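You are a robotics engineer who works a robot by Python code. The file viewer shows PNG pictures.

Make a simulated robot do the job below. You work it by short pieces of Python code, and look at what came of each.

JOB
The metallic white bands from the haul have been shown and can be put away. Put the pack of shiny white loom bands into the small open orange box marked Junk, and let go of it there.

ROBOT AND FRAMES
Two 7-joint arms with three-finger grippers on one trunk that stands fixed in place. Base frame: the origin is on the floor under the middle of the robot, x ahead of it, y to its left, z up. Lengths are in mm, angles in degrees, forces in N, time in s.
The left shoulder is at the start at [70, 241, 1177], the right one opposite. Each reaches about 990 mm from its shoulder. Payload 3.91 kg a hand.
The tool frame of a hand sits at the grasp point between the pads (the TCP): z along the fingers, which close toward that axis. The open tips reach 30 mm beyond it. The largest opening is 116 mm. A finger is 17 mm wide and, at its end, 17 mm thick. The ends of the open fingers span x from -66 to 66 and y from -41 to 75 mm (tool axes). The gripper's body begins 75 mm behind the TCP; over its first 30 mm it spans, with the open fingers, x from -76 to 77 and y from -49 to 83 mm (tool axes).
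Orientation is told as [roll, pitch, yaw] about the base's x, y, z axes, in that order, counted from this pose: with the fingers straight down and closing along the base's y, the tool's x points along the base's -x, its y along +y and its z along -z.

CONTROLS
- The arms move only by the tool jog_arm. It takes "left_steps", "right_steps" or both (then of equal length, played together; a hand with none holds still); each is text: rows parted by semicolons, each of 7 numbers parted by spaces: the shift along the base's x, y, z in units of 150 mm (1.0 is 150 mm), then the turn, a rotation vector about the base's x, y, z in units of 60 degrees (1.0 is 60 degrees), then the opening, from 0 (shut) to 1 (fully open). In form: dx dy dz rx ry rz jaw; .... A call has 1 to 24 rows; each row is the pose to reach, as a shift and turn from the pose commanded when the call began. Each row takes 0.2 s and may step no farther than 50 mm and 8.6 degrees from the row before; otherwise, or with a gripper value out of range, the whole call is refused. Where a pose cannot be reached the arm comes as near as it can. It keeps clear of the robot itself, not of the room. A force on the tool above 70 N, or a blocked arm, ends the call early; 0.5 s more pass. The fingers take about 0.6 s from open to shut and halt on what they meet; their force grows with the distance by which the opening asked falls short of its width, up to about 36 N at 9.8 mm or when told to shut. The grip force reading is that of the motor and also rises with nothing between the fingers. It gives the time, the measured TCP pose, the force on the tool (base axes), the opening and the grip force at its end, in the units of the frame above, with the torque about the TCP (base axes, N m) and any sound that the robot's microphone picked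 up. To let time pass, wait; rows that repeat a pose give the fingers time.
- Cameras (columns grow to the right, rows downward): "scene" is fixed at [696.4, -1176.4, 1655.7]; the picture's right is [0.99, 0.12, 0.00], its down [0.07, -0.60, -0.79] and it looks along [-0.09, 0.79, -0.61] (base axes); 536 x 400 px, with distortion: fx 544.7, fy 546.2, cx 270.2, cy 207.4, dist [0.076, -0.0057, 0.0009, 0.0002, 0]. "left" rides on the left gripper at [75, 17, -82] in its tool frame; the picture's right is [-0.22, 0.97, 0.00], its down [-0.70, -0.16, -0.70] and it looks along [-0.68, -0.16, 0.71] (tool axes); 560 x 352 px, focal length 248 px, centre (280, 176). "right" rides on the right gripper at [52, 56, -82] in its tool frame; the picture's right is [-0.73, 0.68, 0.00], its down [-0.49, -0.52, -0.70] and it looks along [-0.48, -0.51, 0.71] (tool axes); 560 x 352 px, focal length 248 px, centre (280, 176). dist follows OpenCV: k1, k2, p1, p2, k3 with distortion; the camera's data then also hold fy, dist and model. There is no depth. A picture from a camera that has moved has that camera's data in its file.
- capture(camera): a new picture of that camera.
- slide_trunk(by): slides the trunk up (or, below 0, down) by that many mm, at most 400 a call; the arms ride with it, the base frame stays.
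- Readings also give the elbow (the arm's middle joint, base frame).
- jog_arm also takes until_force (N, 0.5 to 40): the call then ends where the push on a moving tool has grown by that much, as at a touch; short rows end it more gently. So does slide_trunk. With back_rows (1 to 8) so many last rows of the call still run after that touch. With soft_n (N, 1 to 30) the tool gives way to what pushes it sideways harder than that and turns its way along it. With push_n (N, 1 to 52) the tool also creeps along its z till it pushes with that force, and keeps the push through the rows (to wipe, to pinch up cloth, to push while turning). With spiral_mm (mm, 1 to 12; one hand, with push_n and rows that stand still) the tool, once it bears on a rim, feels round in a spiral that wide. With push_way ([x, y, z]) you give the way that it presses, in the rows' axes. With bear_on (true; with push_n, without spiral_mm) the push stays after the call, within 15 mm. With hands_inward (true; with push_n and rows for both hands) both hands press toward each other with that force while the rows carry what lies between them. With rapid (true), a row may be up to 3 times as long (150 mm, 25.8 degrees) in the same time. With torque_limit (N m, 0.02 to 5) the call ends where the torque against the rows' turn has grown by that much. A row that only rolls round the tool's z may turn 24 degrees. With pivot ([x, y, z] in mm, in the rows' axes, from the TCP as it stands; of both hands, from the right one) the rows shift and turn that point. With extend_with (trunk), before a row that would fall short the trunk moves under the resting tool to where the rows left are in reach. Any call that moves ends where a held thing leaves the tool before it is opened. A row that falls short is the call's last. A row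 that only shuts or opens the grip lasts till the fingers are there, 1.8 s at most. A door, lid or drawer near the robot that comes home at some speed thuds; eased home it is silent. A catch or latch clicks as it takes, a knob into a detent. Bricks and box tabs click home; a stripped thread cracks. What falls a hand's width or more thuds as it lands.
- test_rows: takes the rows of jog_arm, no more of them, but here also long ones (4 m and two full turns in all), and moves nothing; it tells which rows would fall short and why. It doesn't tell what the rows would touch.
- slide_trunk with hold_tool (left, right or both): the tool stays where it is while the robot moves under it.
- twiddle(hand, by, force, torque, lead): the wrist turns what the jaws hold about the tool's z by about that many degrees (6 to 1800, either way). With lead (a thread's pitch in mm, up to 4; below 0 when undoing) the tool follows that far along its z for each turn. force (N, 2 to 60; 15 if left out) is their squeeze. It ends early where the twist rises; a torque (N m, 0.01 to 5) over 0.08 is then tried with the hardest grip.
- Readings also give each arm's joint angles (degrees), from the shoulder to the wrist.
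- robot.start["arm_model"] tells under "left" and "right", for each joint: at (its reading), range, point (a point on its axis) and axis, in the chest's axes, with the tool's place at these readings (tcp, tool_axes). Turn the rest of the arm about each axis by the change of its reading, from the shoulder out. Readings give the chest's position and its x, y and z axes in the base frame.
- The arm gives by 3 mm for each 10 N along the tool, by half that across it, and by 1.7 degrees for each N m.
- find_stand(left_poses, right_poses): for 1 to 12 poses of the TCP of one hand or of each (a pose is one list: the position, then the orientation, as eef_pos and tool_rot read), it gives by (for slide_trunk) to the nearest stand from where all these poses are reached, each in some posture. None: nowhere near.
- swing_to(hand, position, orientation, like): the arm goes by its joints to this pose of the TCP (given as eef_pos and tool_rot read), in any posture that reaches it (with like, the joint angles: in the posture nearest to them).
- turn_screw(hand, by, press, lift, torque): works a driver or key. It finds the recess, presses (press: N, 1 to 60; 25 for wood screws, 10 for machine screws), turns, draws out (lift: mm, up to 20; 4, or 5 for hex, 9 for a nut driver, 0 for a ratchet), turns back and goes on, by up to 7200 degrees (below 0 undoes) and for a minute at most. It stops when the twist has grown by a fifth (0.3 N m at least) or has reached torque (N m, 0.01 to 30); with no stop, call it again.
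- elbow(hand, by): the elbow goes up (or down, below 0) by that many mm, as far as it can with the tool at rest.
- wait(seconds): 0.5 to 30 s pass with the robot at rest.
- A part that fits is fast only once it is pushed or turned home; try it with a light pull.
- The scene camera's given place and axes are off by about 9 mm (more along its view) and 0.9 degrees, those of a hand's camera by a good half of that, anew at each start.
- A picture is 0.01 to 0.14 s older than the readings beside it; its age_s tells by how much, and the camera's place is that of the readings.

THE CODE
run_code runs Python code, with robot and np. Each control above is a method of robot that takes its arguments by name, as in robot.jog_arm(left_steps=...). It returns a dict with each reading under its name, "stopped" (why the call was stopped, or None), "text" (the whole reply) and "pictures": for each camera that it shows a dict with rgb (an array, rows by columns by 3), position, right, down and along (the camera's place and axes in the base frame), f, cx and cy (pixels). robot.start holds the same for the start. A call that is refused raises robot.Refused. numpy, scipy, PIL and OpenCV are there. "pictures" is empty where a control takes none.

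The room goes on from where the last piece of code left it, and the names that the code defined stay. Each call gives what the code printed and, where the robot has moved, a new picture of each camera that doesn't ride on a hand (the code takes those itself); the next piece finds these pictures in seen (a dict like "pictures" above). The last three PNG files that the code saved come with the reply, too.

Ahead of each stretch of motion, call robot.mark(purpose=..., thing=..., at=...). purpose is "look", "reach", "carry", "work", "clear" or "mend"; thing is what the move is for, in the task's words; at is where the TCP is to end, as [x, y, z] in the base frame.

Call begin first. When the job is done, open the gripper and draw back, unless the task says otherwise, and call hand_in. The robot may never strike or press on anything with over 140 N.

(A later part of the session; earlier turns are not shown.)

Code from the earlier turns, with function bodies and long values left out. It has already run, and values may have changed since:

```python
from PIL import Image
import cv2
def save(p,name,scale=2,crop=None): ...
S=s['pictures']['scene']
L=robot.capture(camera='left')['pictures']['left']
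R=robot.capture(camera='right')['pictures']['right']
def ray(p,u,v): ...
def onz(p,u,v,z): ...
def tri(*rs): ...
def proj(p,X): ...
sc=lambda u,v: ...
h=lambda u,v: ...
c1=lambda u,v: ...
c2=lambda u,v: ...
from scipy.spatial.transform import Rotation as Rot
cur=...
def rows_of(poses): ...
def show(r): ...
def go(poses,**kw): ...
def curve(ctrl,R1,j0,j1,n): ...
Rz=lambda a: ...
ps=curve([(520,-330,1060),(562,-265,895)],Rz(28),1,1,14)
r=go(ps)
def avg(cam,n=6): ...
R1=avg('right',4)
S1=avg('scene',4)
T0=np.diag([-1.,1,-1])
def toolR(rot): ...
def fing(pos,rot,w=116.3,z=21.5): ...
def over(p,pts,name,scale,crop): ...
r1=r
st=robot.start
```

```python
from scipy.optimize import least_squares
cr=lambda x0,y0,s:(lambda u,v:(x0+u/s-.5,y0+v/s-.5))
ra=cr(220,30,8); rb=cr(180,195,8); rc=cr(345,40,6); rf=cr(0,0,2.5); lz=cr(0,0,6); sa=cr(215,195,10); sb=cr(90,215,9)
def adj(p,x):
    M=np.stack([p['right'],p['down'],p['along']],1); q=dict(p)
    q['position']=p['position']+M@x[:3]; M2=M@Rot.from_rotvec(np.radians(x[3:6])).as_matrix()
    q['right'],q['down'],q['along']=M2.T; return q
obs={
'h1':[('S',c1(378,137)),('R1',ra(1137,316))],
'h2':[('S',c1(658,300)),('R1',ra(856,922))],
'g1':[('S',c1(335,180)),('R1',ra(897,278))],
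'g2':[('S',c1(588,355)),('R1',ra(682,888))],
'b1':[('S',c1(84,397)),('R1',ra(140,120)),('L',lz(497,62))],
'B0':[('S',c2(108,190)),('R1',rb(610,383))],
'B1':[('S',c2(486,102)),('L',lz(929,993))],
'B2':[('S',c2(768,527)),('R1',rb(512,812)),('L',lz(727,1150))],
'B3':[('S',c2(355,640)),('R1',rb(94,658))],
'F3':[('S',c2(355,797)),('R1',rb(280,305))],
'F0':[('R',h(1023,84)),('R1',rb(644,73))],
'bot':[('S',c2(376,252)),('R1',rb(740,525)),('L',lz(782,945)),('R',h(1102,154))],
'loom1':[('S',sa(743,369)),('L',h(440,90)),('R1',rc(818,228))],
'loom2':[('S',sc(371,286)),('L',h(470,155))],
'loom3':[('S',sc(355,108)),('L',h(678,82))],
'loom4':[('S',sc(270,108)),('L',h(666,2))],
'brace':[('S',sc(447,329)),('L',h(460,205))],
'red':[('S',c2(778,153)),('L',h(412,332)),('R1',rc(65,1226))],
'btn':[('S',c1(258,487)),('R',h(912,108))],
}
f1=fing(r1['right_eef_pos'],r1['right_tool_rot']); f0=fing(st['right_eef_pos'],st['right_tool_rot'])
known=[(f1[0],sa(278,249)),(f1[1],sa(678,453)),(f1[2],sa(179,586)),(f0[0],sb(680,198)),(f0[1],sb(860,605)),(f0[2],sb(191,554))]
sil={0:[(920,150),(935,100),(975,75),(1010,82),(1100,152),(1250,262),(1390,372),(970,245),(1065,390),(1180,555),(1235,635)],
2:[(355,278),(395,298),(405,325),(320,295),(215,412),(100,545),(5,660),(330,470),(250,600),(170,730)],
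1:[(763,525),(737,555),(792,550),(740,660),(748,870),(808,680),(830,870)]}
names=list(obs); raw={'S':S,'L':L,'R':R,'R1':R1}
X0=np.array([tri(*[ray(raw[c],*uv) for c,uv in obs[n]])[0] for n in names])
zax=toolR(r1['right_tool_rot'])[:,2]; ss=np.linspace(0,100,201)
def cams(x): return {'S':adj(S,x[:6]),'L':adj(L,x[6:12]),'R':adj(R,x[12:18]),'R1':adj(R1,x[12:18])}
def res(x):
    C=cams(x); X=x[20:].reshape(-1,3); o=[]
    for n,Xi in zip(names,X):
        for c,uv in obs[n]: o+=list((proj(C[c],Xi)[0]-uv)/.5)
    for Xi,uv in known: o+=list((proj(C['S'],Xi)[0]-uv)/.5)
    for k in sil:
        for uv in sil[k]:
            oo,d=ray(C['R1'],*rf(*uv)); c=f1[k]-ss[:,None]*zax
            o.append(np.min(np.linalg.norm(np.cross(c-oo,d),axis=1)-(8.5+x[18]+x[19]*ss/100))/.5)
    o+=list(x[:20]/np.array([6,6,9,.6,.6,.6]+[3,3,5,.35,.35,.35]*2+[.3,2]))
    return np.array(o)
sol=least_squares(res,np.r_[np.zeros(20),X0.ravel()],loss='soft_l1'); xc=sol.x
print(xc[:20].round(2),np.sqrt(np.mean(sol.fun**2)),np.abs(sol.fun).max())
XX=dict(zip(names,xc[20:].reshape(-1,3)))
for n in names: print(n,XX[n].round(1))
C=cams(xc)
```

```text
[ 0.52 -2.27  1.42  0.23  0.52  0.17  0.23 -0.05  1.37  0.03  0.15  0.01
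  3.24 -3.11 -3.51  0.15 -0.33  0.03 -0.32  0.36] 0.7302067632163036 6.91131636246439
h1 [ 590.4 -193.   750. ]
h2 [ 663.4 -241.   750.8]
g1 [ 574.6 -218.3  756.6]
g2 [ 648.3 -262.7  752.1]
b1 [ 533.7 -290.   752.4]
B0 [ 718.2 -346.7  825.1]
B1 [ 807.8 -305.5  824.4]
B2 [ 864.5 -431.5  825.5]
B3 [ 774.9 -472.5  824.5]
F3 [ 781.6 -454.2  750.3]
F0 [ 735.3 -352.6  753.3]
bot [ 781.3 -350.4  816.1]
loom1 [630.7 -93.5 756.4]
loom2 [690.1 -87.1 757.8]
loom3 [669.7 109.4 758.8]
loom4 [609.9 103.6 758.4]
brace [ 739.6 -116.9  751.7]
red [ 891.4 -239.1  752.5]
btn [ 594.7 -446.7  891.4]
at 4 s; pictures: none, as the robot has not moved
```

```python
for z in (750,753,756):
    Q=[onz(C['R1'],*ra(*a),z) for a in [(1137,316),(856,922),(897,278),(682,888),(125,68),(45,750),(140,120),(72,748)]]
    print(z,[q[:2].round(1).tolist() for q in Q],np.linalg.norm(Q[0]-Q[1]),np.linalg.norm(Q[2]-Q[3]),np.linalg.norm(Q[4]-Q[5]),np.linalg.norm(Q[0]-Q[4]),np.degrees(np.arctan2(*(Q[1]-Q[0])[1::-1])),np.degrees(np.arctan2(*(Q[0]-Q[4])[1::-1])),np.degrees(np.arctan2(*(Q[1]-Q[5])[1::-1])))
def top(p,c,ang,z,name,half=80,s=6):
    a=np.radians(ang); e1=np.array([np.sin(a),-np.cos(a),0]); e2=np.array([np.cos(a),np.sin(a),0])
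    g=(np.arange(2*half*s)+.5)/s-half; U,V=np.meshgrid(g,-g)
    X=np.array([c[0],c[1],z])+U.reshape(-1,1)*e1+V.reshape(-1,1)*e2
    m=proj(p,X).reshape(len(g),len(g),2).astype(np.float32)
    im=cv2.remap(p['rgb'],m[...,0],m[...,1],cv2.INTER_CUBIC)
    for i in range(0,2*half+1,10):
        for j in range(0,2*half+1,10): cv2.circle(im,(i*s,j*s),2,(255,0,0) if half in(i,j) else (0,255,0),-1)
    Image.fromarray(im).save(name)
top(C['R1'],(596,-266),58,753,'a.png'); top(C['S'],(596,-266),58,753,'b.png')
Bc=np.mean([XX[k] for k in('B0','B1','B2','B3')],0); print(Bc)
q=dict(C['S']); q['rgb']=(255*(S1['rgb']/255.)**.55).astype(np.uint8)
top(q,Bc,114.3,753,'c.png')
```

```text
750 [[590.3, -193.1], [664.2, -240.9], [577.1, -217.9], [650.1, -262.9], [529.3, -289.8], [600.0, -337.1], [534.3, -290.5], [600.9, -333.5]] 88.02128020026943 85.71379037631087 85.07657023480823 114.35889008060212 -32.93507791147715 57.74010538109845 56.26883398989399
753 [[588.9, -193.6], [661.8, -240.8], [575.9, -218.1], [647.9, -262.5], [528.7, -289.0], [598.4, -335.7], [533.6, -289.8], [599.4, -332.2]] 86.86428721329881 84.5871281177476 83.958283896627 112.85570319761254 -32.93507791147718 57.74010538109839 56.268833989893956
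756 [[587.5, -194.1], [659.4, -240.7], [574.7, -218.3], [645.7, -262.1], [528.1, -288.3], [596.9, -334.4], [533.0, -289.0], [597.8, -330.9]] 85.70729422632824 83.46046585918444 82.83999755844566 111.3525163146228 -32.93507791147712 57.74010538109843 56.26883398989393
[ 791.370467   -389.05766042  824.87594799]
at 4 s; pictures: a.png, b.png, c.png
```

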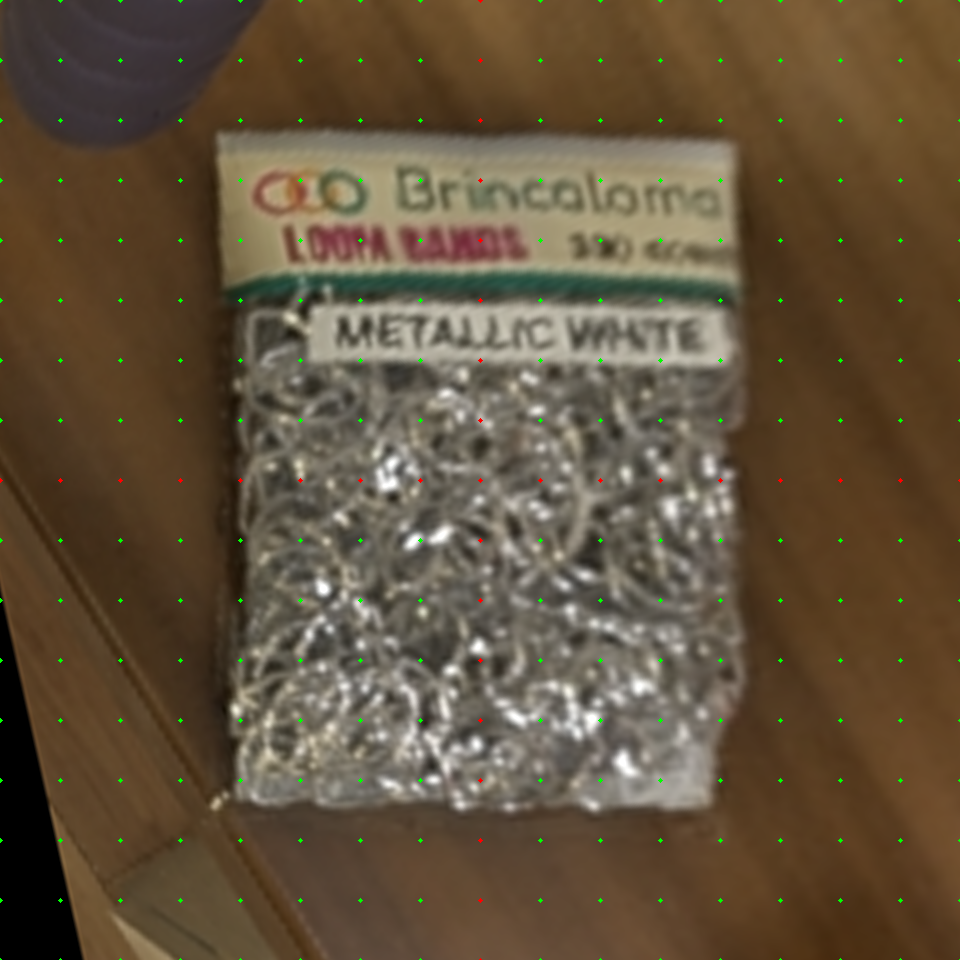

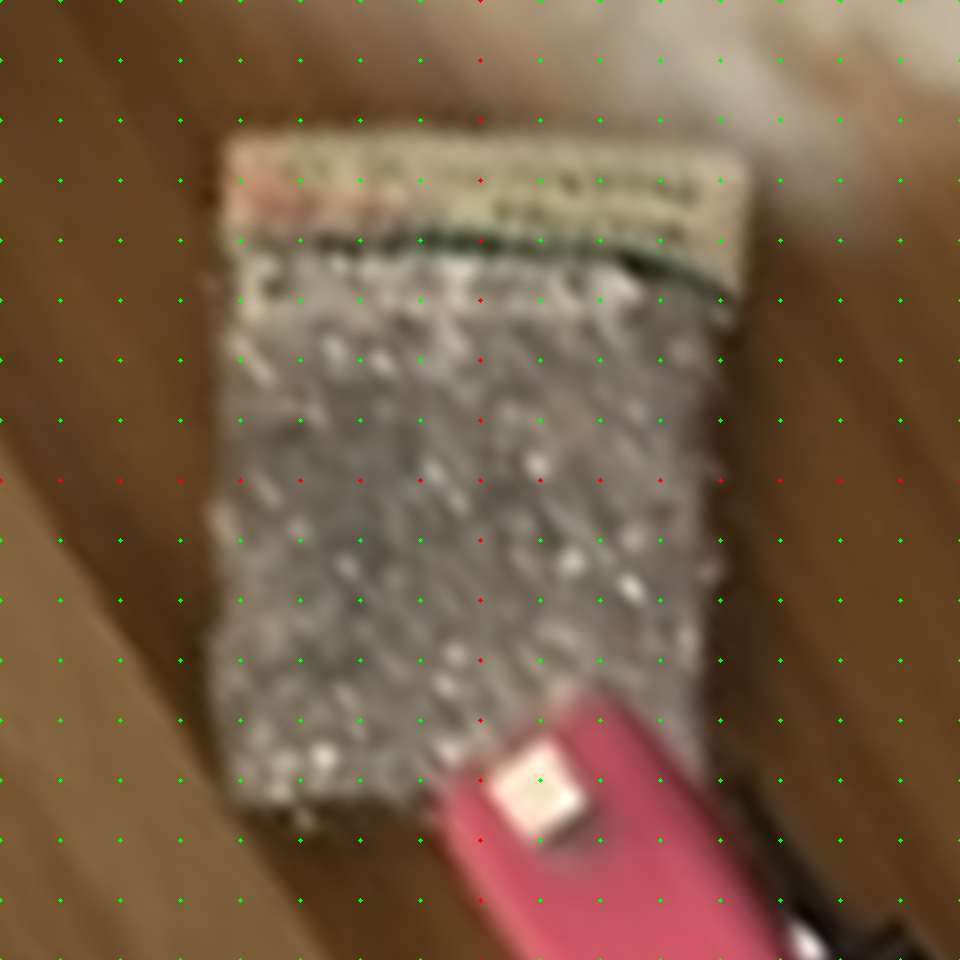

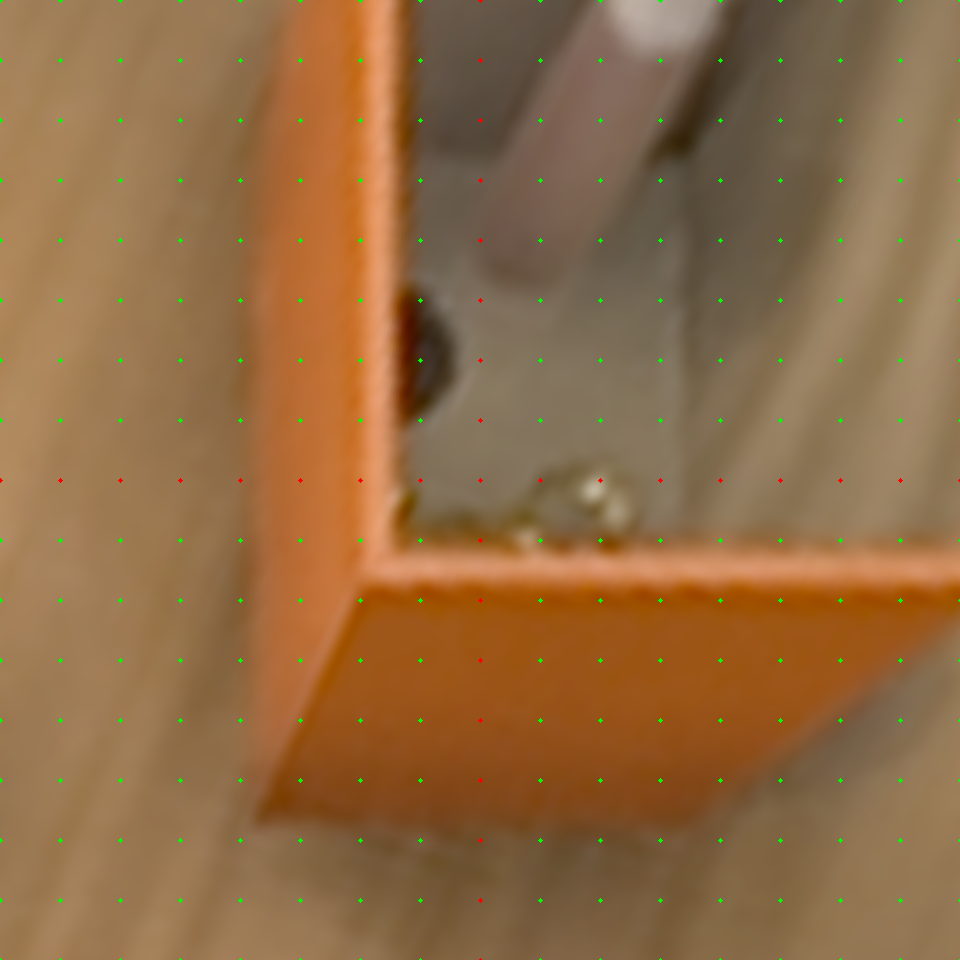

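```python
pa=np.radians(57.3); pe2=np.array([np.cos(pa),np.sin(pa),0]); pe1=np.array([np.sin(pa),-np.cos(pa),0])
G=np.array([621.5,-224.2,780]); Rg=Rz(-32.7)
ps=curve([(G[0],G[1],880),(G[0],G[1],812)],Rg,1,1,12)
def Rrel(uh,phi): return Rz(uh-237.3)*Rot.from_rotvec(pe1*np.radians(phi))*Rg
Rr=Rrel(178,65); print(Rr.as_euler('xyz',degrees=True),(Rr.as_matrix()@T0).round(2))
print(robot.test_rows(right_steps=rows_of(ps+[(G,Rg,1),(G+[0,0,80],Rg,1),((700,-300,950),Rrel(208,32),1),((800,-400,980),Rr,1),((800,-400,870),Rr,1)]))['text'])
```

```text
[ 65.   0. -92.] [[ 0.03  0.42  0.91]
 [ 1.   -0.01 -0.03]
 [ 0.    0.91 -0.42]]
every row is in reach
at 4 s; pictures: scene
```

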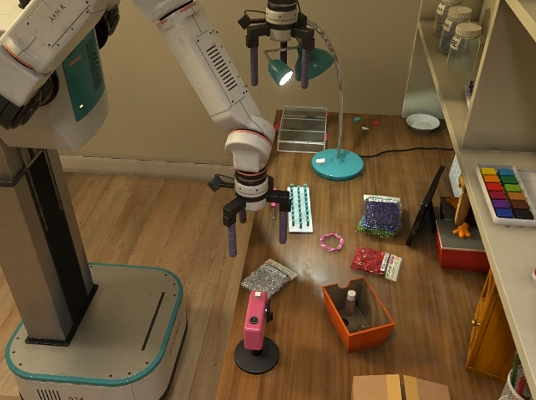

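```python
robot.mark(purpose='reach',thing='pack of shiny white loom bands',at=G.tolist())
r=go(ps); r2=r
R2=avg('right',3); R2a=adj(R2,xc[12:18])
f=fing(r['right_eef_pos'],r['right_tool_rot']); f[:,2]=753
print([(((q-[596,-266,0])@pe1).round(1),((q-[596,-266,0])@pe2).round(1)) for q in f])
circ=np.vstack([q+8.5*np.array([np.cos(a),np.sin(a),0]) for q in f for a in np.linspace(0,6.28,12)])
over(R2a,np.vstack([circ]+[XX[k] for k in('h1','h2','g1','g2','b1')]),'a.png',2.5,(0,0,560,352))
```

```text
t: 6.8
right_eef_pos: [620.4, -223.3, 814.4]
right_tool_rot: [-0.1, 0.3, -32.5]
right_force: [-0.3, -0.4, -0.4]
right_wrist_torque: [-0.04, -0.02, 0.02]
right_gripper_width: 116.3
right_grip_force: 0.1
right_joint angles: [124.2, -12.5, -8.7, 94.6, 36.9, -38.0, 24.4]
right_elbow: [387.8, -167.7, 1354.6]
right joints allow a turn about the tool's z of: [50.0, -270.0]
trunk travel left (down, up): [-714.0, 126.0]
chest position: [4.3, 0.5, 1176.5]
chest axes: [[1.0, 0.0, -0.0044], [0.0, 1.0, 0.0003], [0.0044, -0.0003, 1.0]]
[(np.float64(-2.9), np.float64(115.7)), (np.float64(55.2), np.float64(16.0)), (np.float64(-60.3), np.float64(15.6))]
at 7 s; pictures: scene, a.png
```

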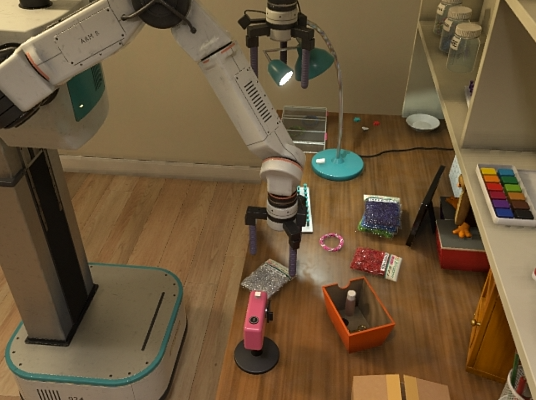

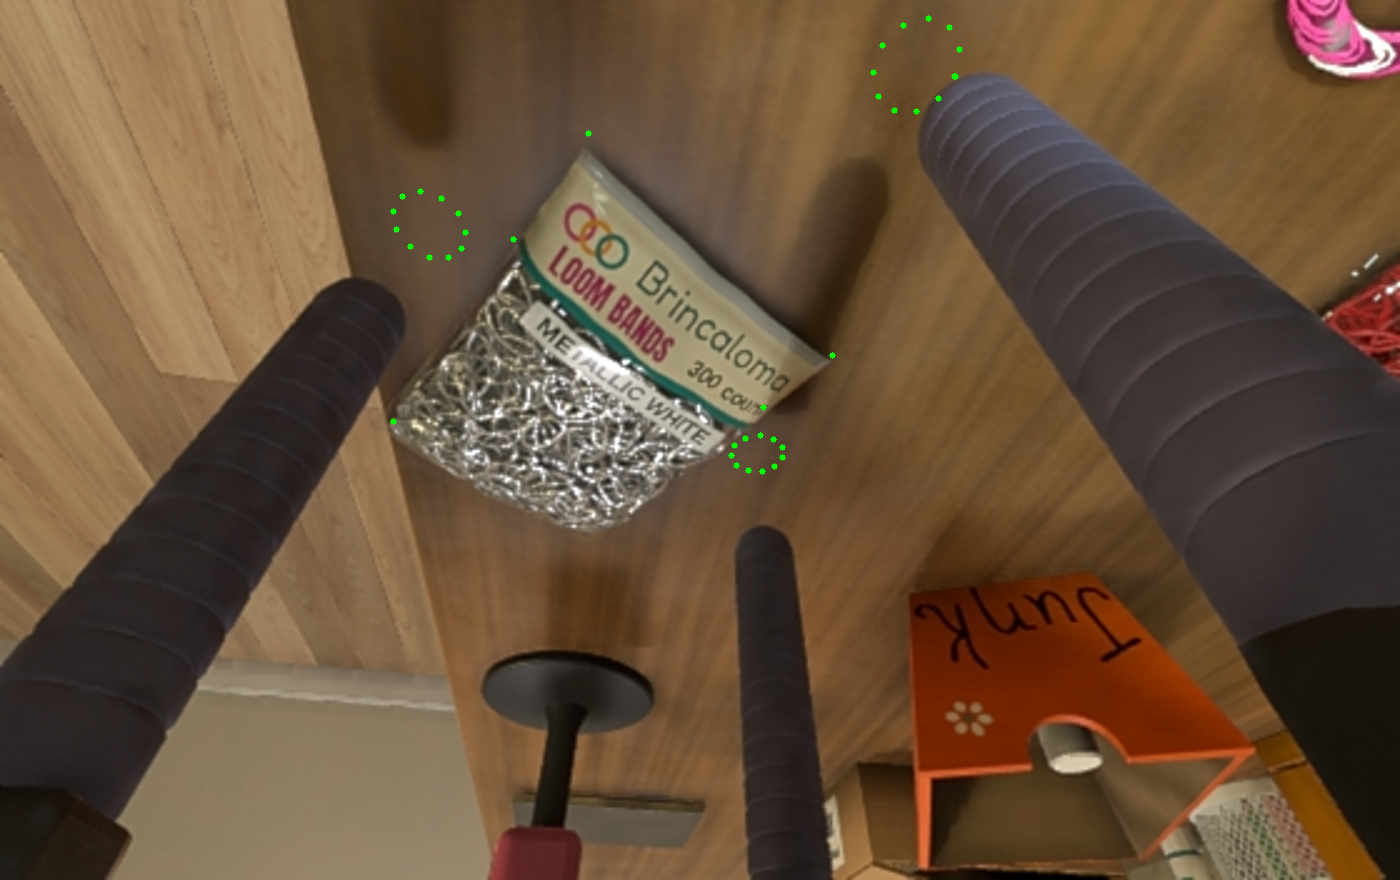

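```python
for n,uv in {'h1':(586,147),'h2':(833,361),'g1':(519,243),'g2':(750,426),'b1':(391,428),'B0':(917,772),'B1':(1255,749),'B2':(1146,859),'B3':(920,869),'F0':(909,593),'bot':(1075,762)}.items(): obs[n].append(('R2',rf(*uv)))
obs['F1']=[('R2',rf(1094,571)),('L',lz(945,862))]
obs['o1']=[('R2',rf(611,251)),('R1',ra(980,478))]
obs['o2']=[('R2',rf(582,222)),('R1',ra(1015,388))]
obs['lab']=[('R2',rf(539,302)),('R1',ra(843,397))]
obs['lab2']=[('R2',rf(519,326)),('R1',ra(770,383))]
for n in('g1','g2'): obs[n]=[o for o in obs[n] if o[0]!='S']
obs['F0']=[o for o in obs['F0'] if o[0]!='R']
names=list(obs); raw['R2']=R2
X0=np.array([tri(*[ray(raw[c],*uv) for c,uv in obs[n]])[0] for n in names])
def cams(x): return {'S':adj(S,x[:6]),'L':adj(L,x[6:12]),**{k:adj(raw[k],x[12:18]) for k in raw if k[0]=='R'}}
sol=least_squares(res,np.r_[xc[:20],X0.ravel()],loss='soft_l1'); xc=sol.x
print(xc[:20].round(2),np.sqrt(np.mean(sol.fun**2)),np.abs(sol.fun).max())
XX=dict(zip(names,xc[20:].reshape(-1,3)));C=cams(xc)
for n in names: print(n,XX[n].round(1),'pack frame',round((XX[n]-[596,-266,0])@pe1,1),round((XX[n]-[596,-266,0])@pe2,1),[ (c,round(float(np.linalg.norm(proj(C[c],XX[n])[0]-uv)),1)) for c,uv in obs[n]])
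top(C['R2'],(596,-266),57.3,757,'a.png');top(C['R1'],(596,-266),57.3,757,'b.png')
save(R2,'c.png',6,(145,50,345,220))
```

```text
[-0.29 -0.59  2.81  0.3   0.56  0.3  -0.97  0.69  1.51 -0.    0.04  0.06
  3.73 -3.94 -3.13 -0.13 -0.67  0.08 -0.27  0.29] 0.6637166661611131 3.8799162815182626
h1 [ 590.2 -195.   752.6] pack frame -43.3 56.6 [('S', 0.2), ('R1', 0.8), ('R2', 0.3)]
h2 [ 663.2 -242.4  751.9] pack frame 43.8 56.2 [('S', 0.5), ('R1', 0.2), ('R2', 0.2)]
g1 [ 575.4 -219.4  755.6] pack frame -42.5 28.1 [('R1', 0.2), ('R2', 0.2)]
g2 [ 642.9 -263.   761.6] pack frame 37.8 27.9 [('R1', 0.8), ('R2', 0.3)]
b1 [ 533.5 -290.3  755.1] pack frame -39.5 -54.2 [('S', 0.7), ('R1', 0.5), ('L', 0.0), ('R2', 0.4)]
B0 [ 716.7 -347.7  826.1] pack frame 145.7 -3.5 [('S', 0.6), ('R1', 0.2), ('R2', 0.3)]
B1 [ 807.2 -307.5  826. ] pack frame 200.1 79.2 [('S', 0.2), ('L', 0.2), ('R2', 0.1)]
B2 [ 863.5 -433.3  826.7] pack frame 315.5 3.7 [('S', 0.1), ('R1', 0.4), ('L', 0.2), ('R2', 0.2)]
B3 [ 773.6 -474.1  826.4] pack frame 261.9 -79.2 [('S', 0.3), ('R1', 0.4), ('R2', 0.4)]
F3 [ 780.6 -455.8  752. ] pack frame 257.9 -60.0 [('S', 0.0), ('R1', 0.0)]
F0 [ 734.4 -354.4  752.4] pack frame 164.3 0.4 [('R1', 0.4), ('R2', 0.2)]
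bot [ 781.2 -353.   816.9] pack frame 202.8 26.8 [('S', 0.6), ('R1', 0.6), ('L', 0.1), ('R', 1.9), ('R2', 0.1)]
loom1 [630.9 -95.7 757.1] pack frame -62.6 162.2 [('S', 0.6), ('L', 0.3), ('R1', 0.2)]
loom2 [690.1 -88.9 759.3] pack frame -16.5 199.8 [('S', 0.2), ('L', 0.1)]
loom3 [669.9 107.2 760.4] pack frame -139.4 354.0 [('S', 0.1), ('L', 0.1)]
loom4 [610.3 101.6 760.1] pack frame -186.5 317.0 [('S', 0.2), ('L', 0.1)]
brace [ 739.4 -118.8  753.2] pack frame 41.1 201.4 [('S', 0.2), ('L', 0.2)]
red [ 890.6 -241.4  753.9] pack frame 234.6 179.9 [('S', 0.4), ('L', 0.4), ('R1', 0.4)]
btn [ 594.1 -449.   892.4] pack frame 97.3 -155.0 [('S', 0.8), ('R', 0.3)]
F1 [ 799.3 -323.2  753.4] pack frame 202.0 61.7 [('R2', 0.1), ('L', 0.4)]
o1 [ 598.2 -214.9  760.6] pack frame -25.7 44.1 [('R2', 0.2), ('R1', 0.3)]
o2 [ 590.7 -209.7  758.7] pack frame -34.9 44.5 [('R2', 0.3), ('R1', 0.6)]
lab [ 582.1 -228.3  766. ] pack frame -32.1 24.2 [('R2', 0.4), ('R1', 0.9)]
lab2 [ 577.4 -235.3  767.2] pack frame -32.2 15.7 [('R2', 0.4), ('R1', 0.9)]
at 7 s; pictures: a.png, b.png, c.png
```

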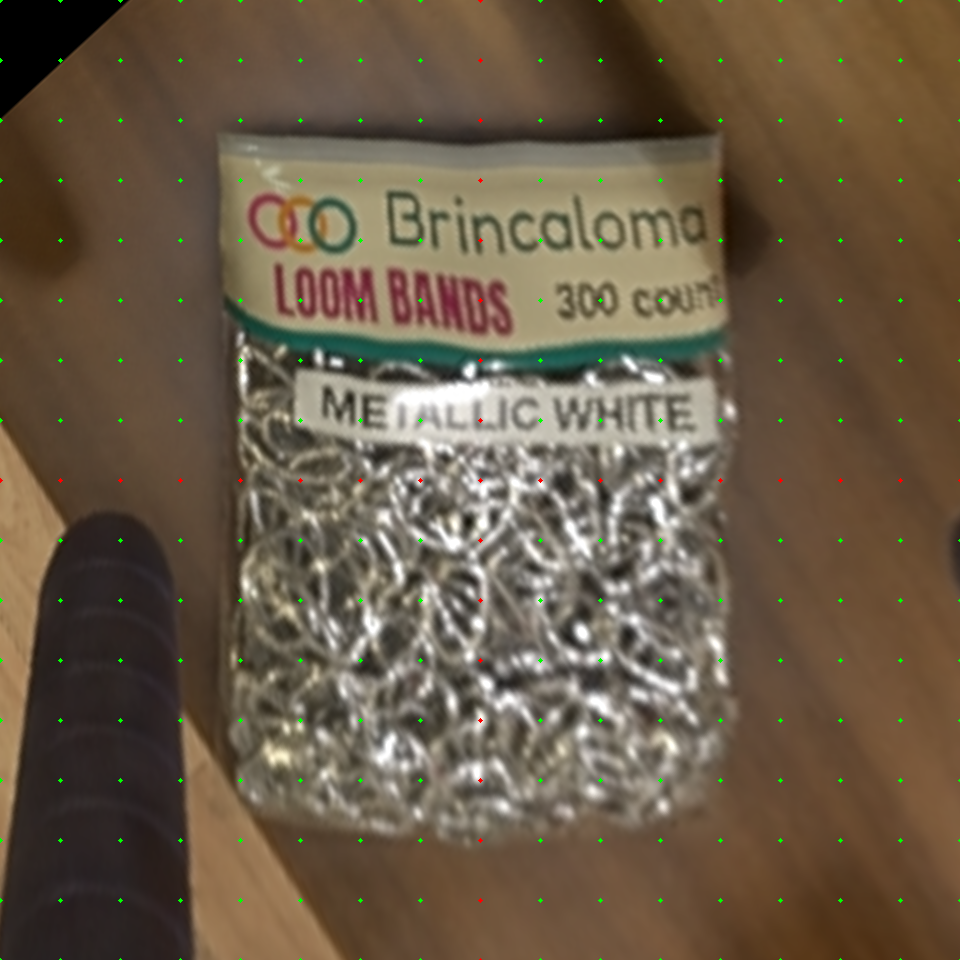

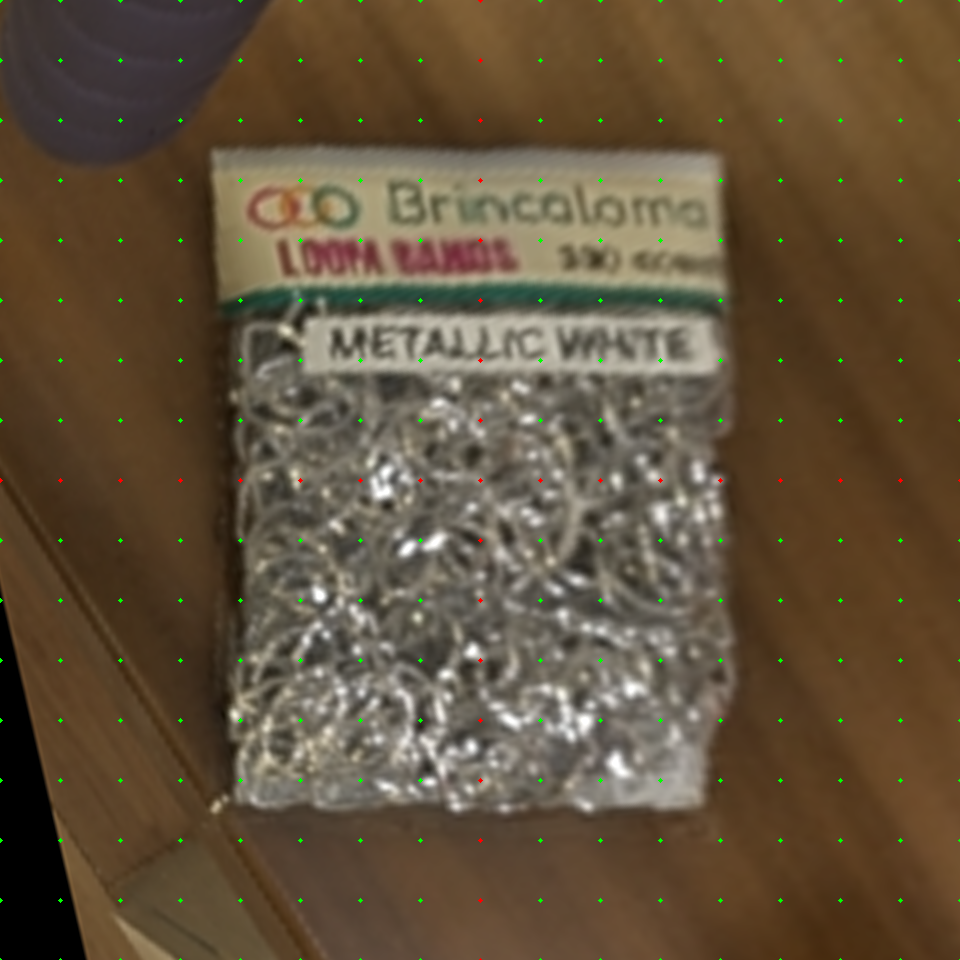

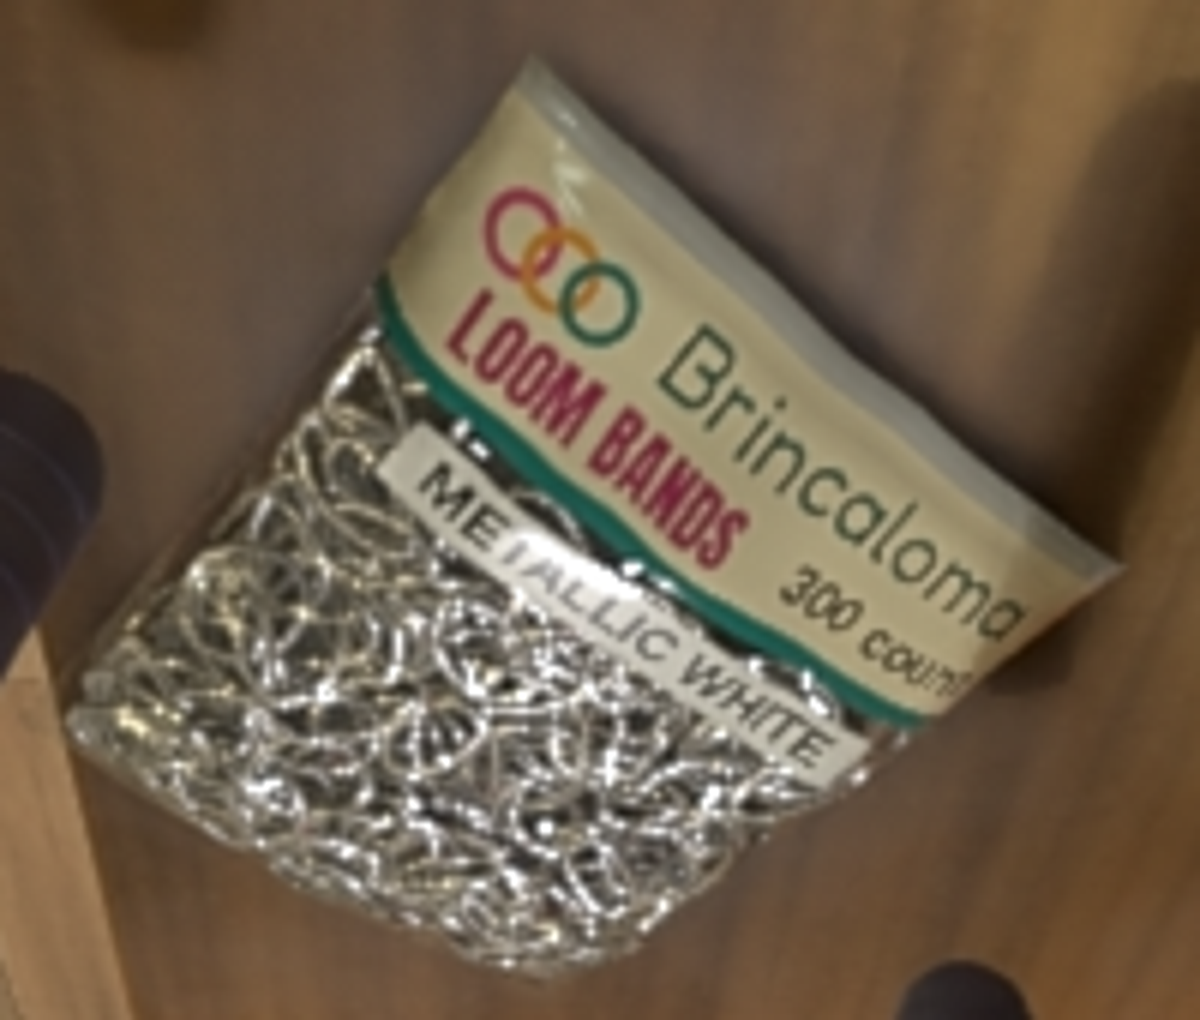

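```python
G2=G+2.0*pe1-1.5*pe2
zs=[807,802,797,792,788,785,783,781.5,780,779,778]
ps=[(np.r_[(G+(G2-G)*min(1,(i+1)/2))[:2],z],Rg,1) for i,z in enumerate(zs)]
robot.mark(purpose='reach',thing='pack of shiny white loom bands',at=G2.round(1).tolist())
r=go(ps,until_force=3)
R3=robot.capture(camera='right')['pictures']['right']; save(R3,'a.png',2.5)
```

```text
t: 9.4
right_eef_pos: [620.5, -225.8, 780.3]
right_tool_rot: [-0.1, 0.1, -32.4]
right_force: [-0.6, 1.1, 0.9]
right_wrist_torque: [-0.01, -0.03, -0.02]
right_gripper_width: 116.3
right_grip_force: 0.0
right_joint angles: [119.8, -11.6, -8.7, 92.4, 36.3, -35.2, 23.2]
right_elbow: [403.5, -169.6, 1330.7]
right joints allow a turn about the tool's z of: [70.0, -270.0]
trunk travel left (down, up): [-714.0, 126.0]
chest position: [4.2, 0.6, 1176.5]
chest axes: [[1.0, 0.0, -0.0042], [0.0, 1.0, 0.0002], [0.0042, -0.0002, 1.0]]
at 9 s; pictures: scene, a.png
```

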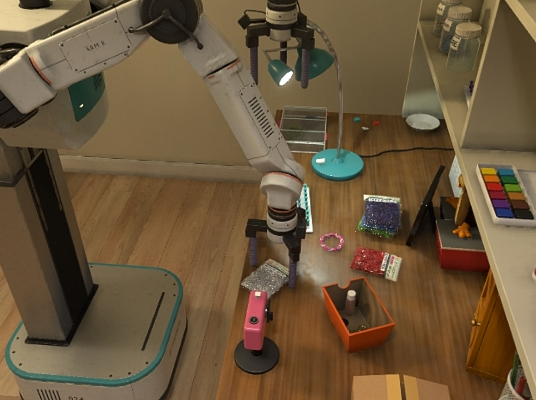

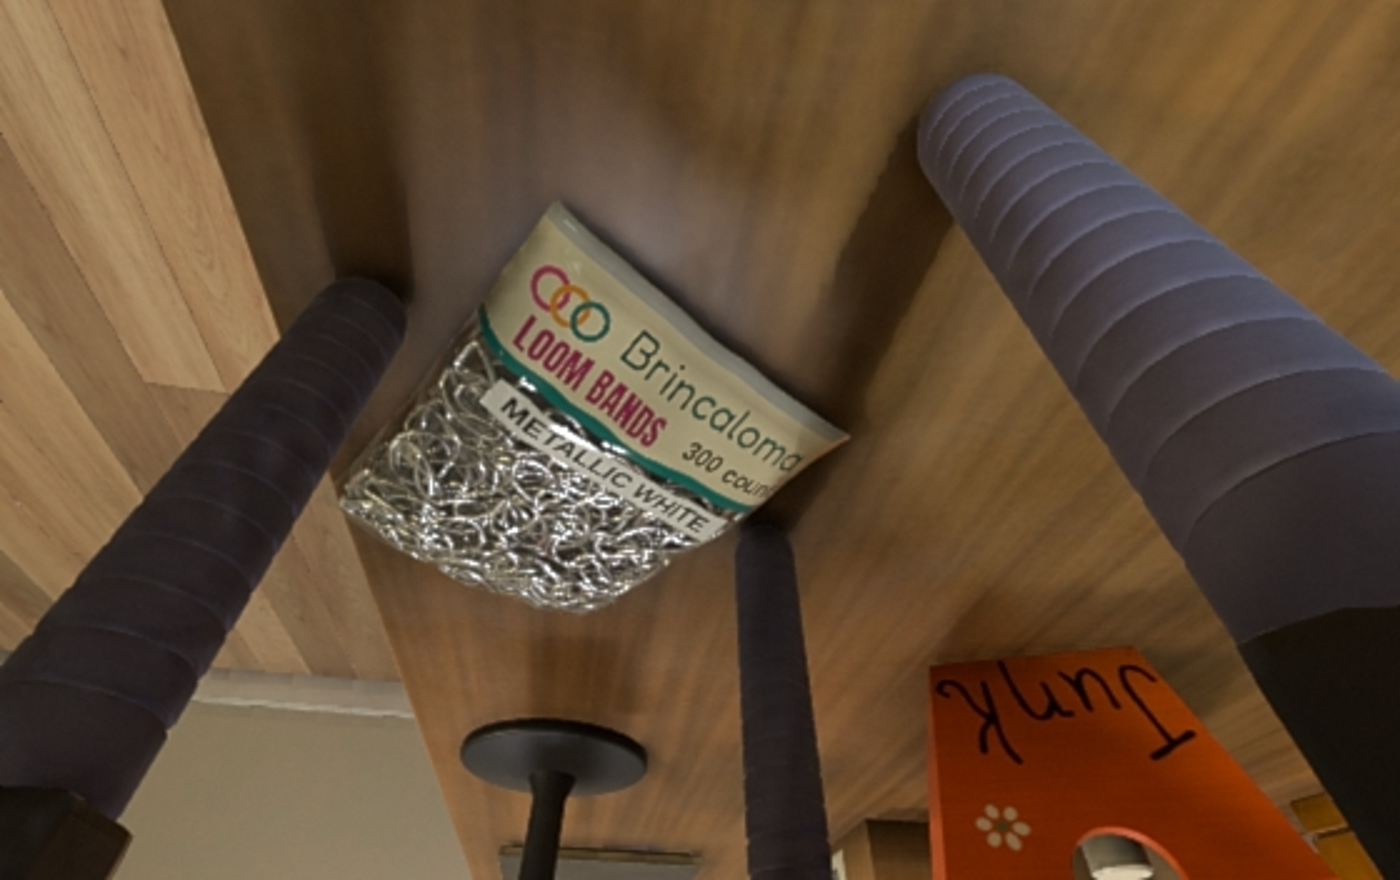

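```python
robot.mark(purpose='reach',thing='pack of shiny white loom bands',at=r['right_eef_pos'])
r=go([(cur['p'],Rg,j) for j in (.9,.82,.76,.76)])
R4=robot.capture(camera='right')['pictures']['right']; save(R4,'a.png',2.5)
```

```text
t: 11.2
right_eef_pos: [621.8, -226.4, 781.0]
right_tool_rot: [0.2, 0.1, -32.6]
right_force: [0.0, 1.3, 0.4]
right_mean force: [-0.2, -0.15, 0.45]
right_wrist_torque: [0.01, -0.03, 0.02]
right_gripper_width: 88.0
right_grip_force: 0.3
right_joint angles: [119.7, -11.7, -8.8, 92.4, 36.3, -35.1, 23.4]
right_elbow: [403.5, -169.6, 1330.7]
right joints allow a turn about the tool's z of: [70.0, -270.0]
trunk travel left (down, up): [-714.0, 126.0]
chest position: [4.3, 0.5, 1176.5]
chest axes: [[1.0, 0.0, -0.0044], [0.0, 1.0, 0.0003], [0.0044, -0.0003, 1.0]]
at 11 s; pictures: scene, a.png
```

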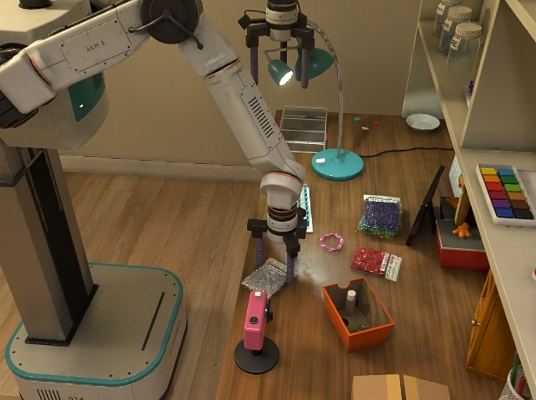

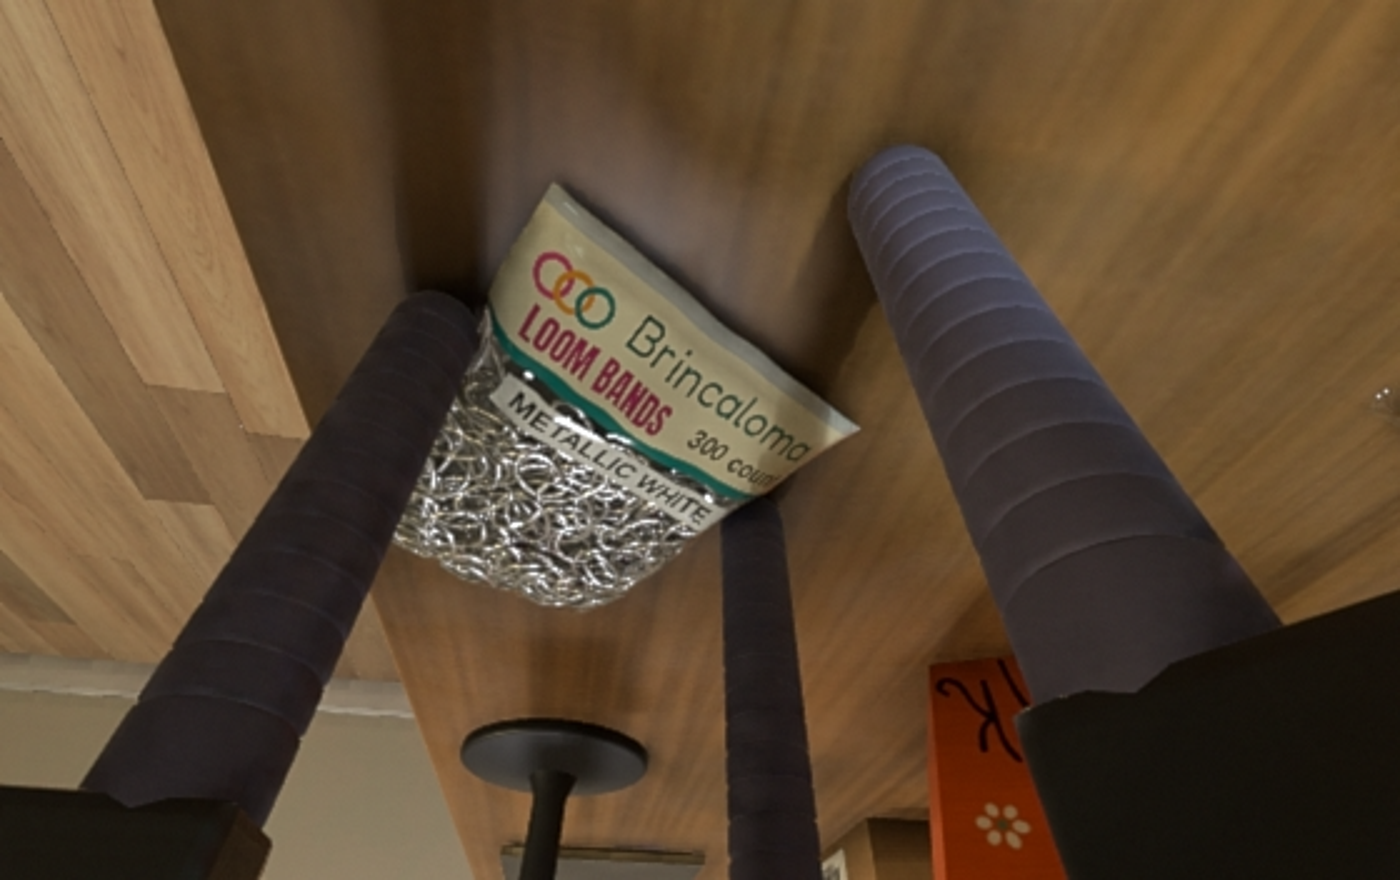

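```python
r=go([(cur['p'],Rg,j) for j in (.68,.60,.52,.52)])
R4=robot.capture(camera='right')['pictures']['right']; save(R4,'a.png',2.5)
save(robot.capture(camera='scene')['pictures']['scene'],'b.png',9,(228,225,318,315))
```

```text
t: 12.6
right_eef_pos: [621.7, -226.4, 781.1]
right_tool_rot: [0.2, 0.2, -32.6]
right_force: [-0.1, 0.1, 1.2]
right_mean force: [-0.19, -0.24, 0.42]
right_wrist_torque: [0.0, -0.01, 0.0]
right_gripper_width: 60.5
right_grip_force: 0.3
right_joint angles: [119.7, -11.6, -8.7, 92.3, 36.3, -35.2, 23.4]
right_elbow: [403.5, -169.6, 1330.7]
right joints allow a turn about the tool's z of: [70.0, -270.0]
trunk travel left (down, up): [-714.0, 126.0]
chest position: [4.3, 0.5, 1176.5]
chest axes: [[1.0, 0.0, -0.0044], [0.0, 1.0, 0.0003], [0.0044, -0.0003, 1.0]]
at 13 s; pictures: scene, a.png, b.png
```

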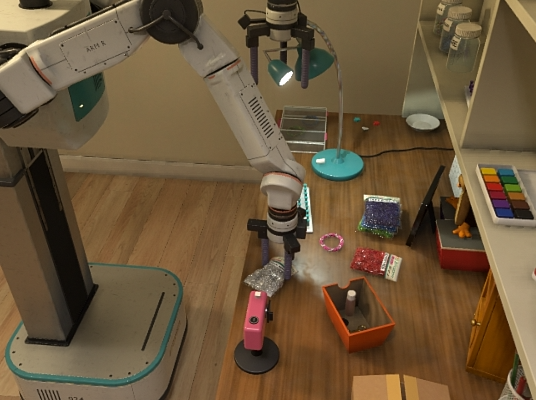

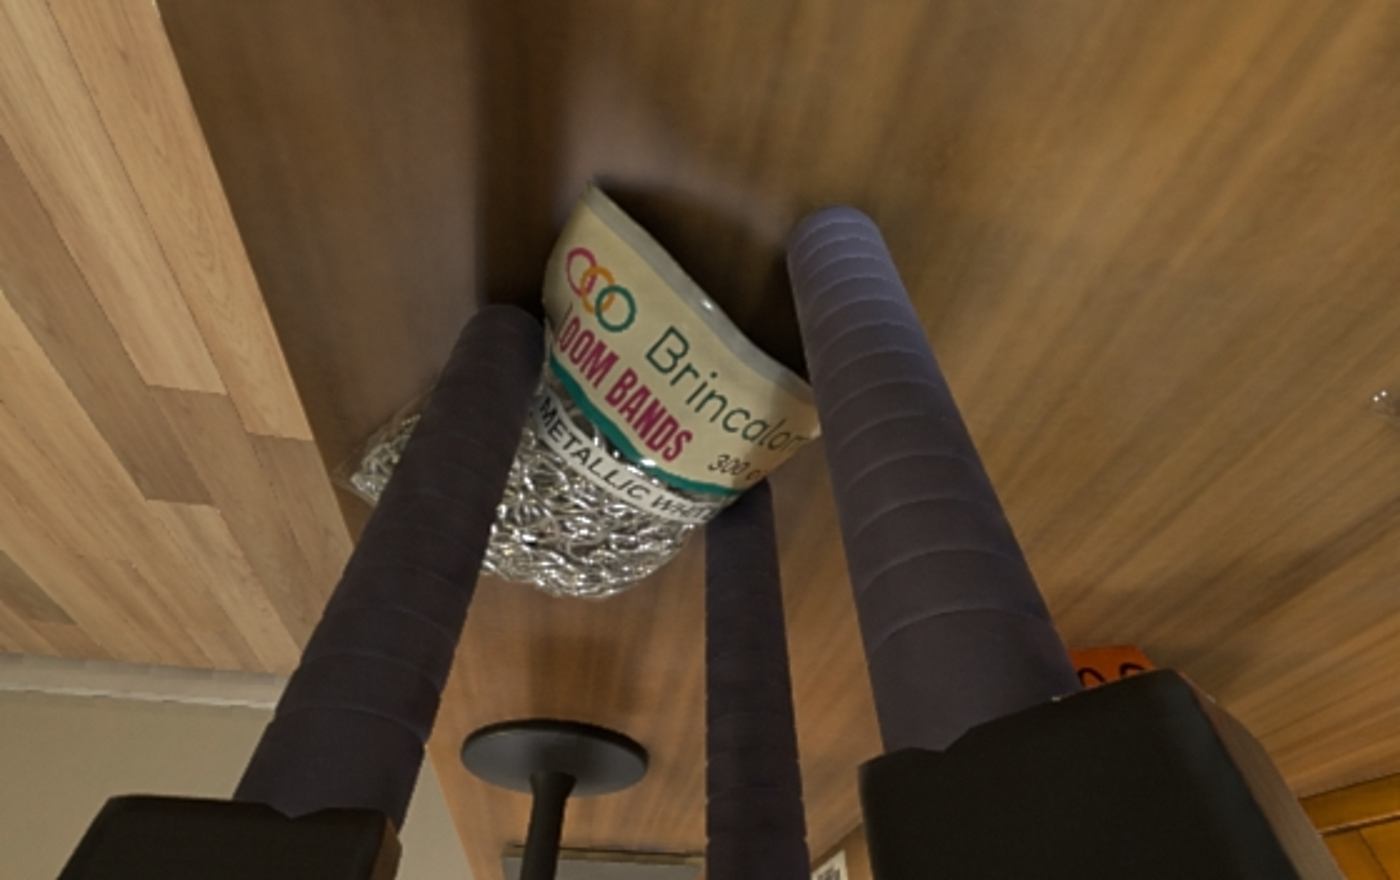

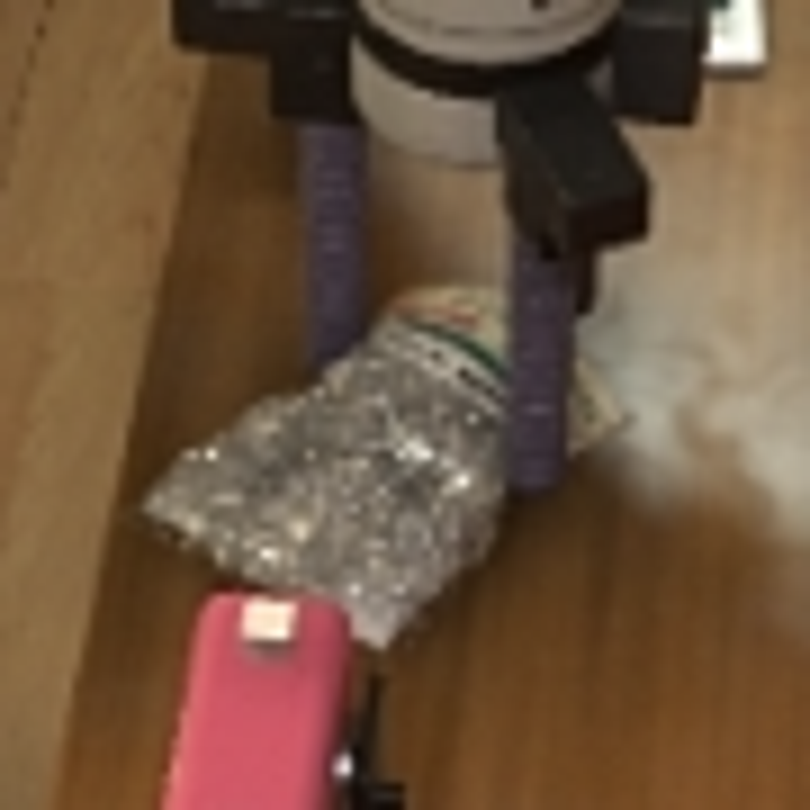

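```python
r=go([(cur['p'],Rg,j) for j in (.43,.34,.25,.25)])
R4=robot.capture(camera='right')['pictures']['right']; save(R4,'a.png',2.5)
save(robot.capture(camera='scene')['pictures']['scene'],'b.png',9,(228,225,318,315))
```

```text
t: 14.5
right_eef_pos: [620.3, -226.1, 779.2]
right_tool_rot: [0.3, 0.1, -32.6]
right_force: [1.1, 0.1, -0.5]
right_mean force: [-0.12, -0.33, 0.32]
right_wrist_torque: [0.01, 0.02, 0.02]
right_gripper_width: 27.0
right_grip_force: 1.5
right_joint angles: [119.8, -11.6, -8.6, 92.6, 36.2, -34.9, 23.2]
right_elbow: [398.5, -172.5, 1329.8]
right joints allow a turn about the tool's z of: [70.0, -270.0]
trunk travel left (down, up): [-714.0, 126.0]
chest position: [4.3, 0.5, 1176.5]
chest axes: [[1.0, 0.0, -0.0043], [0.0, 1.0, 0.0003], [0.0043, -0.0003, 1.0]]
at 15 s; pictures: scene, a.png, b.png
```

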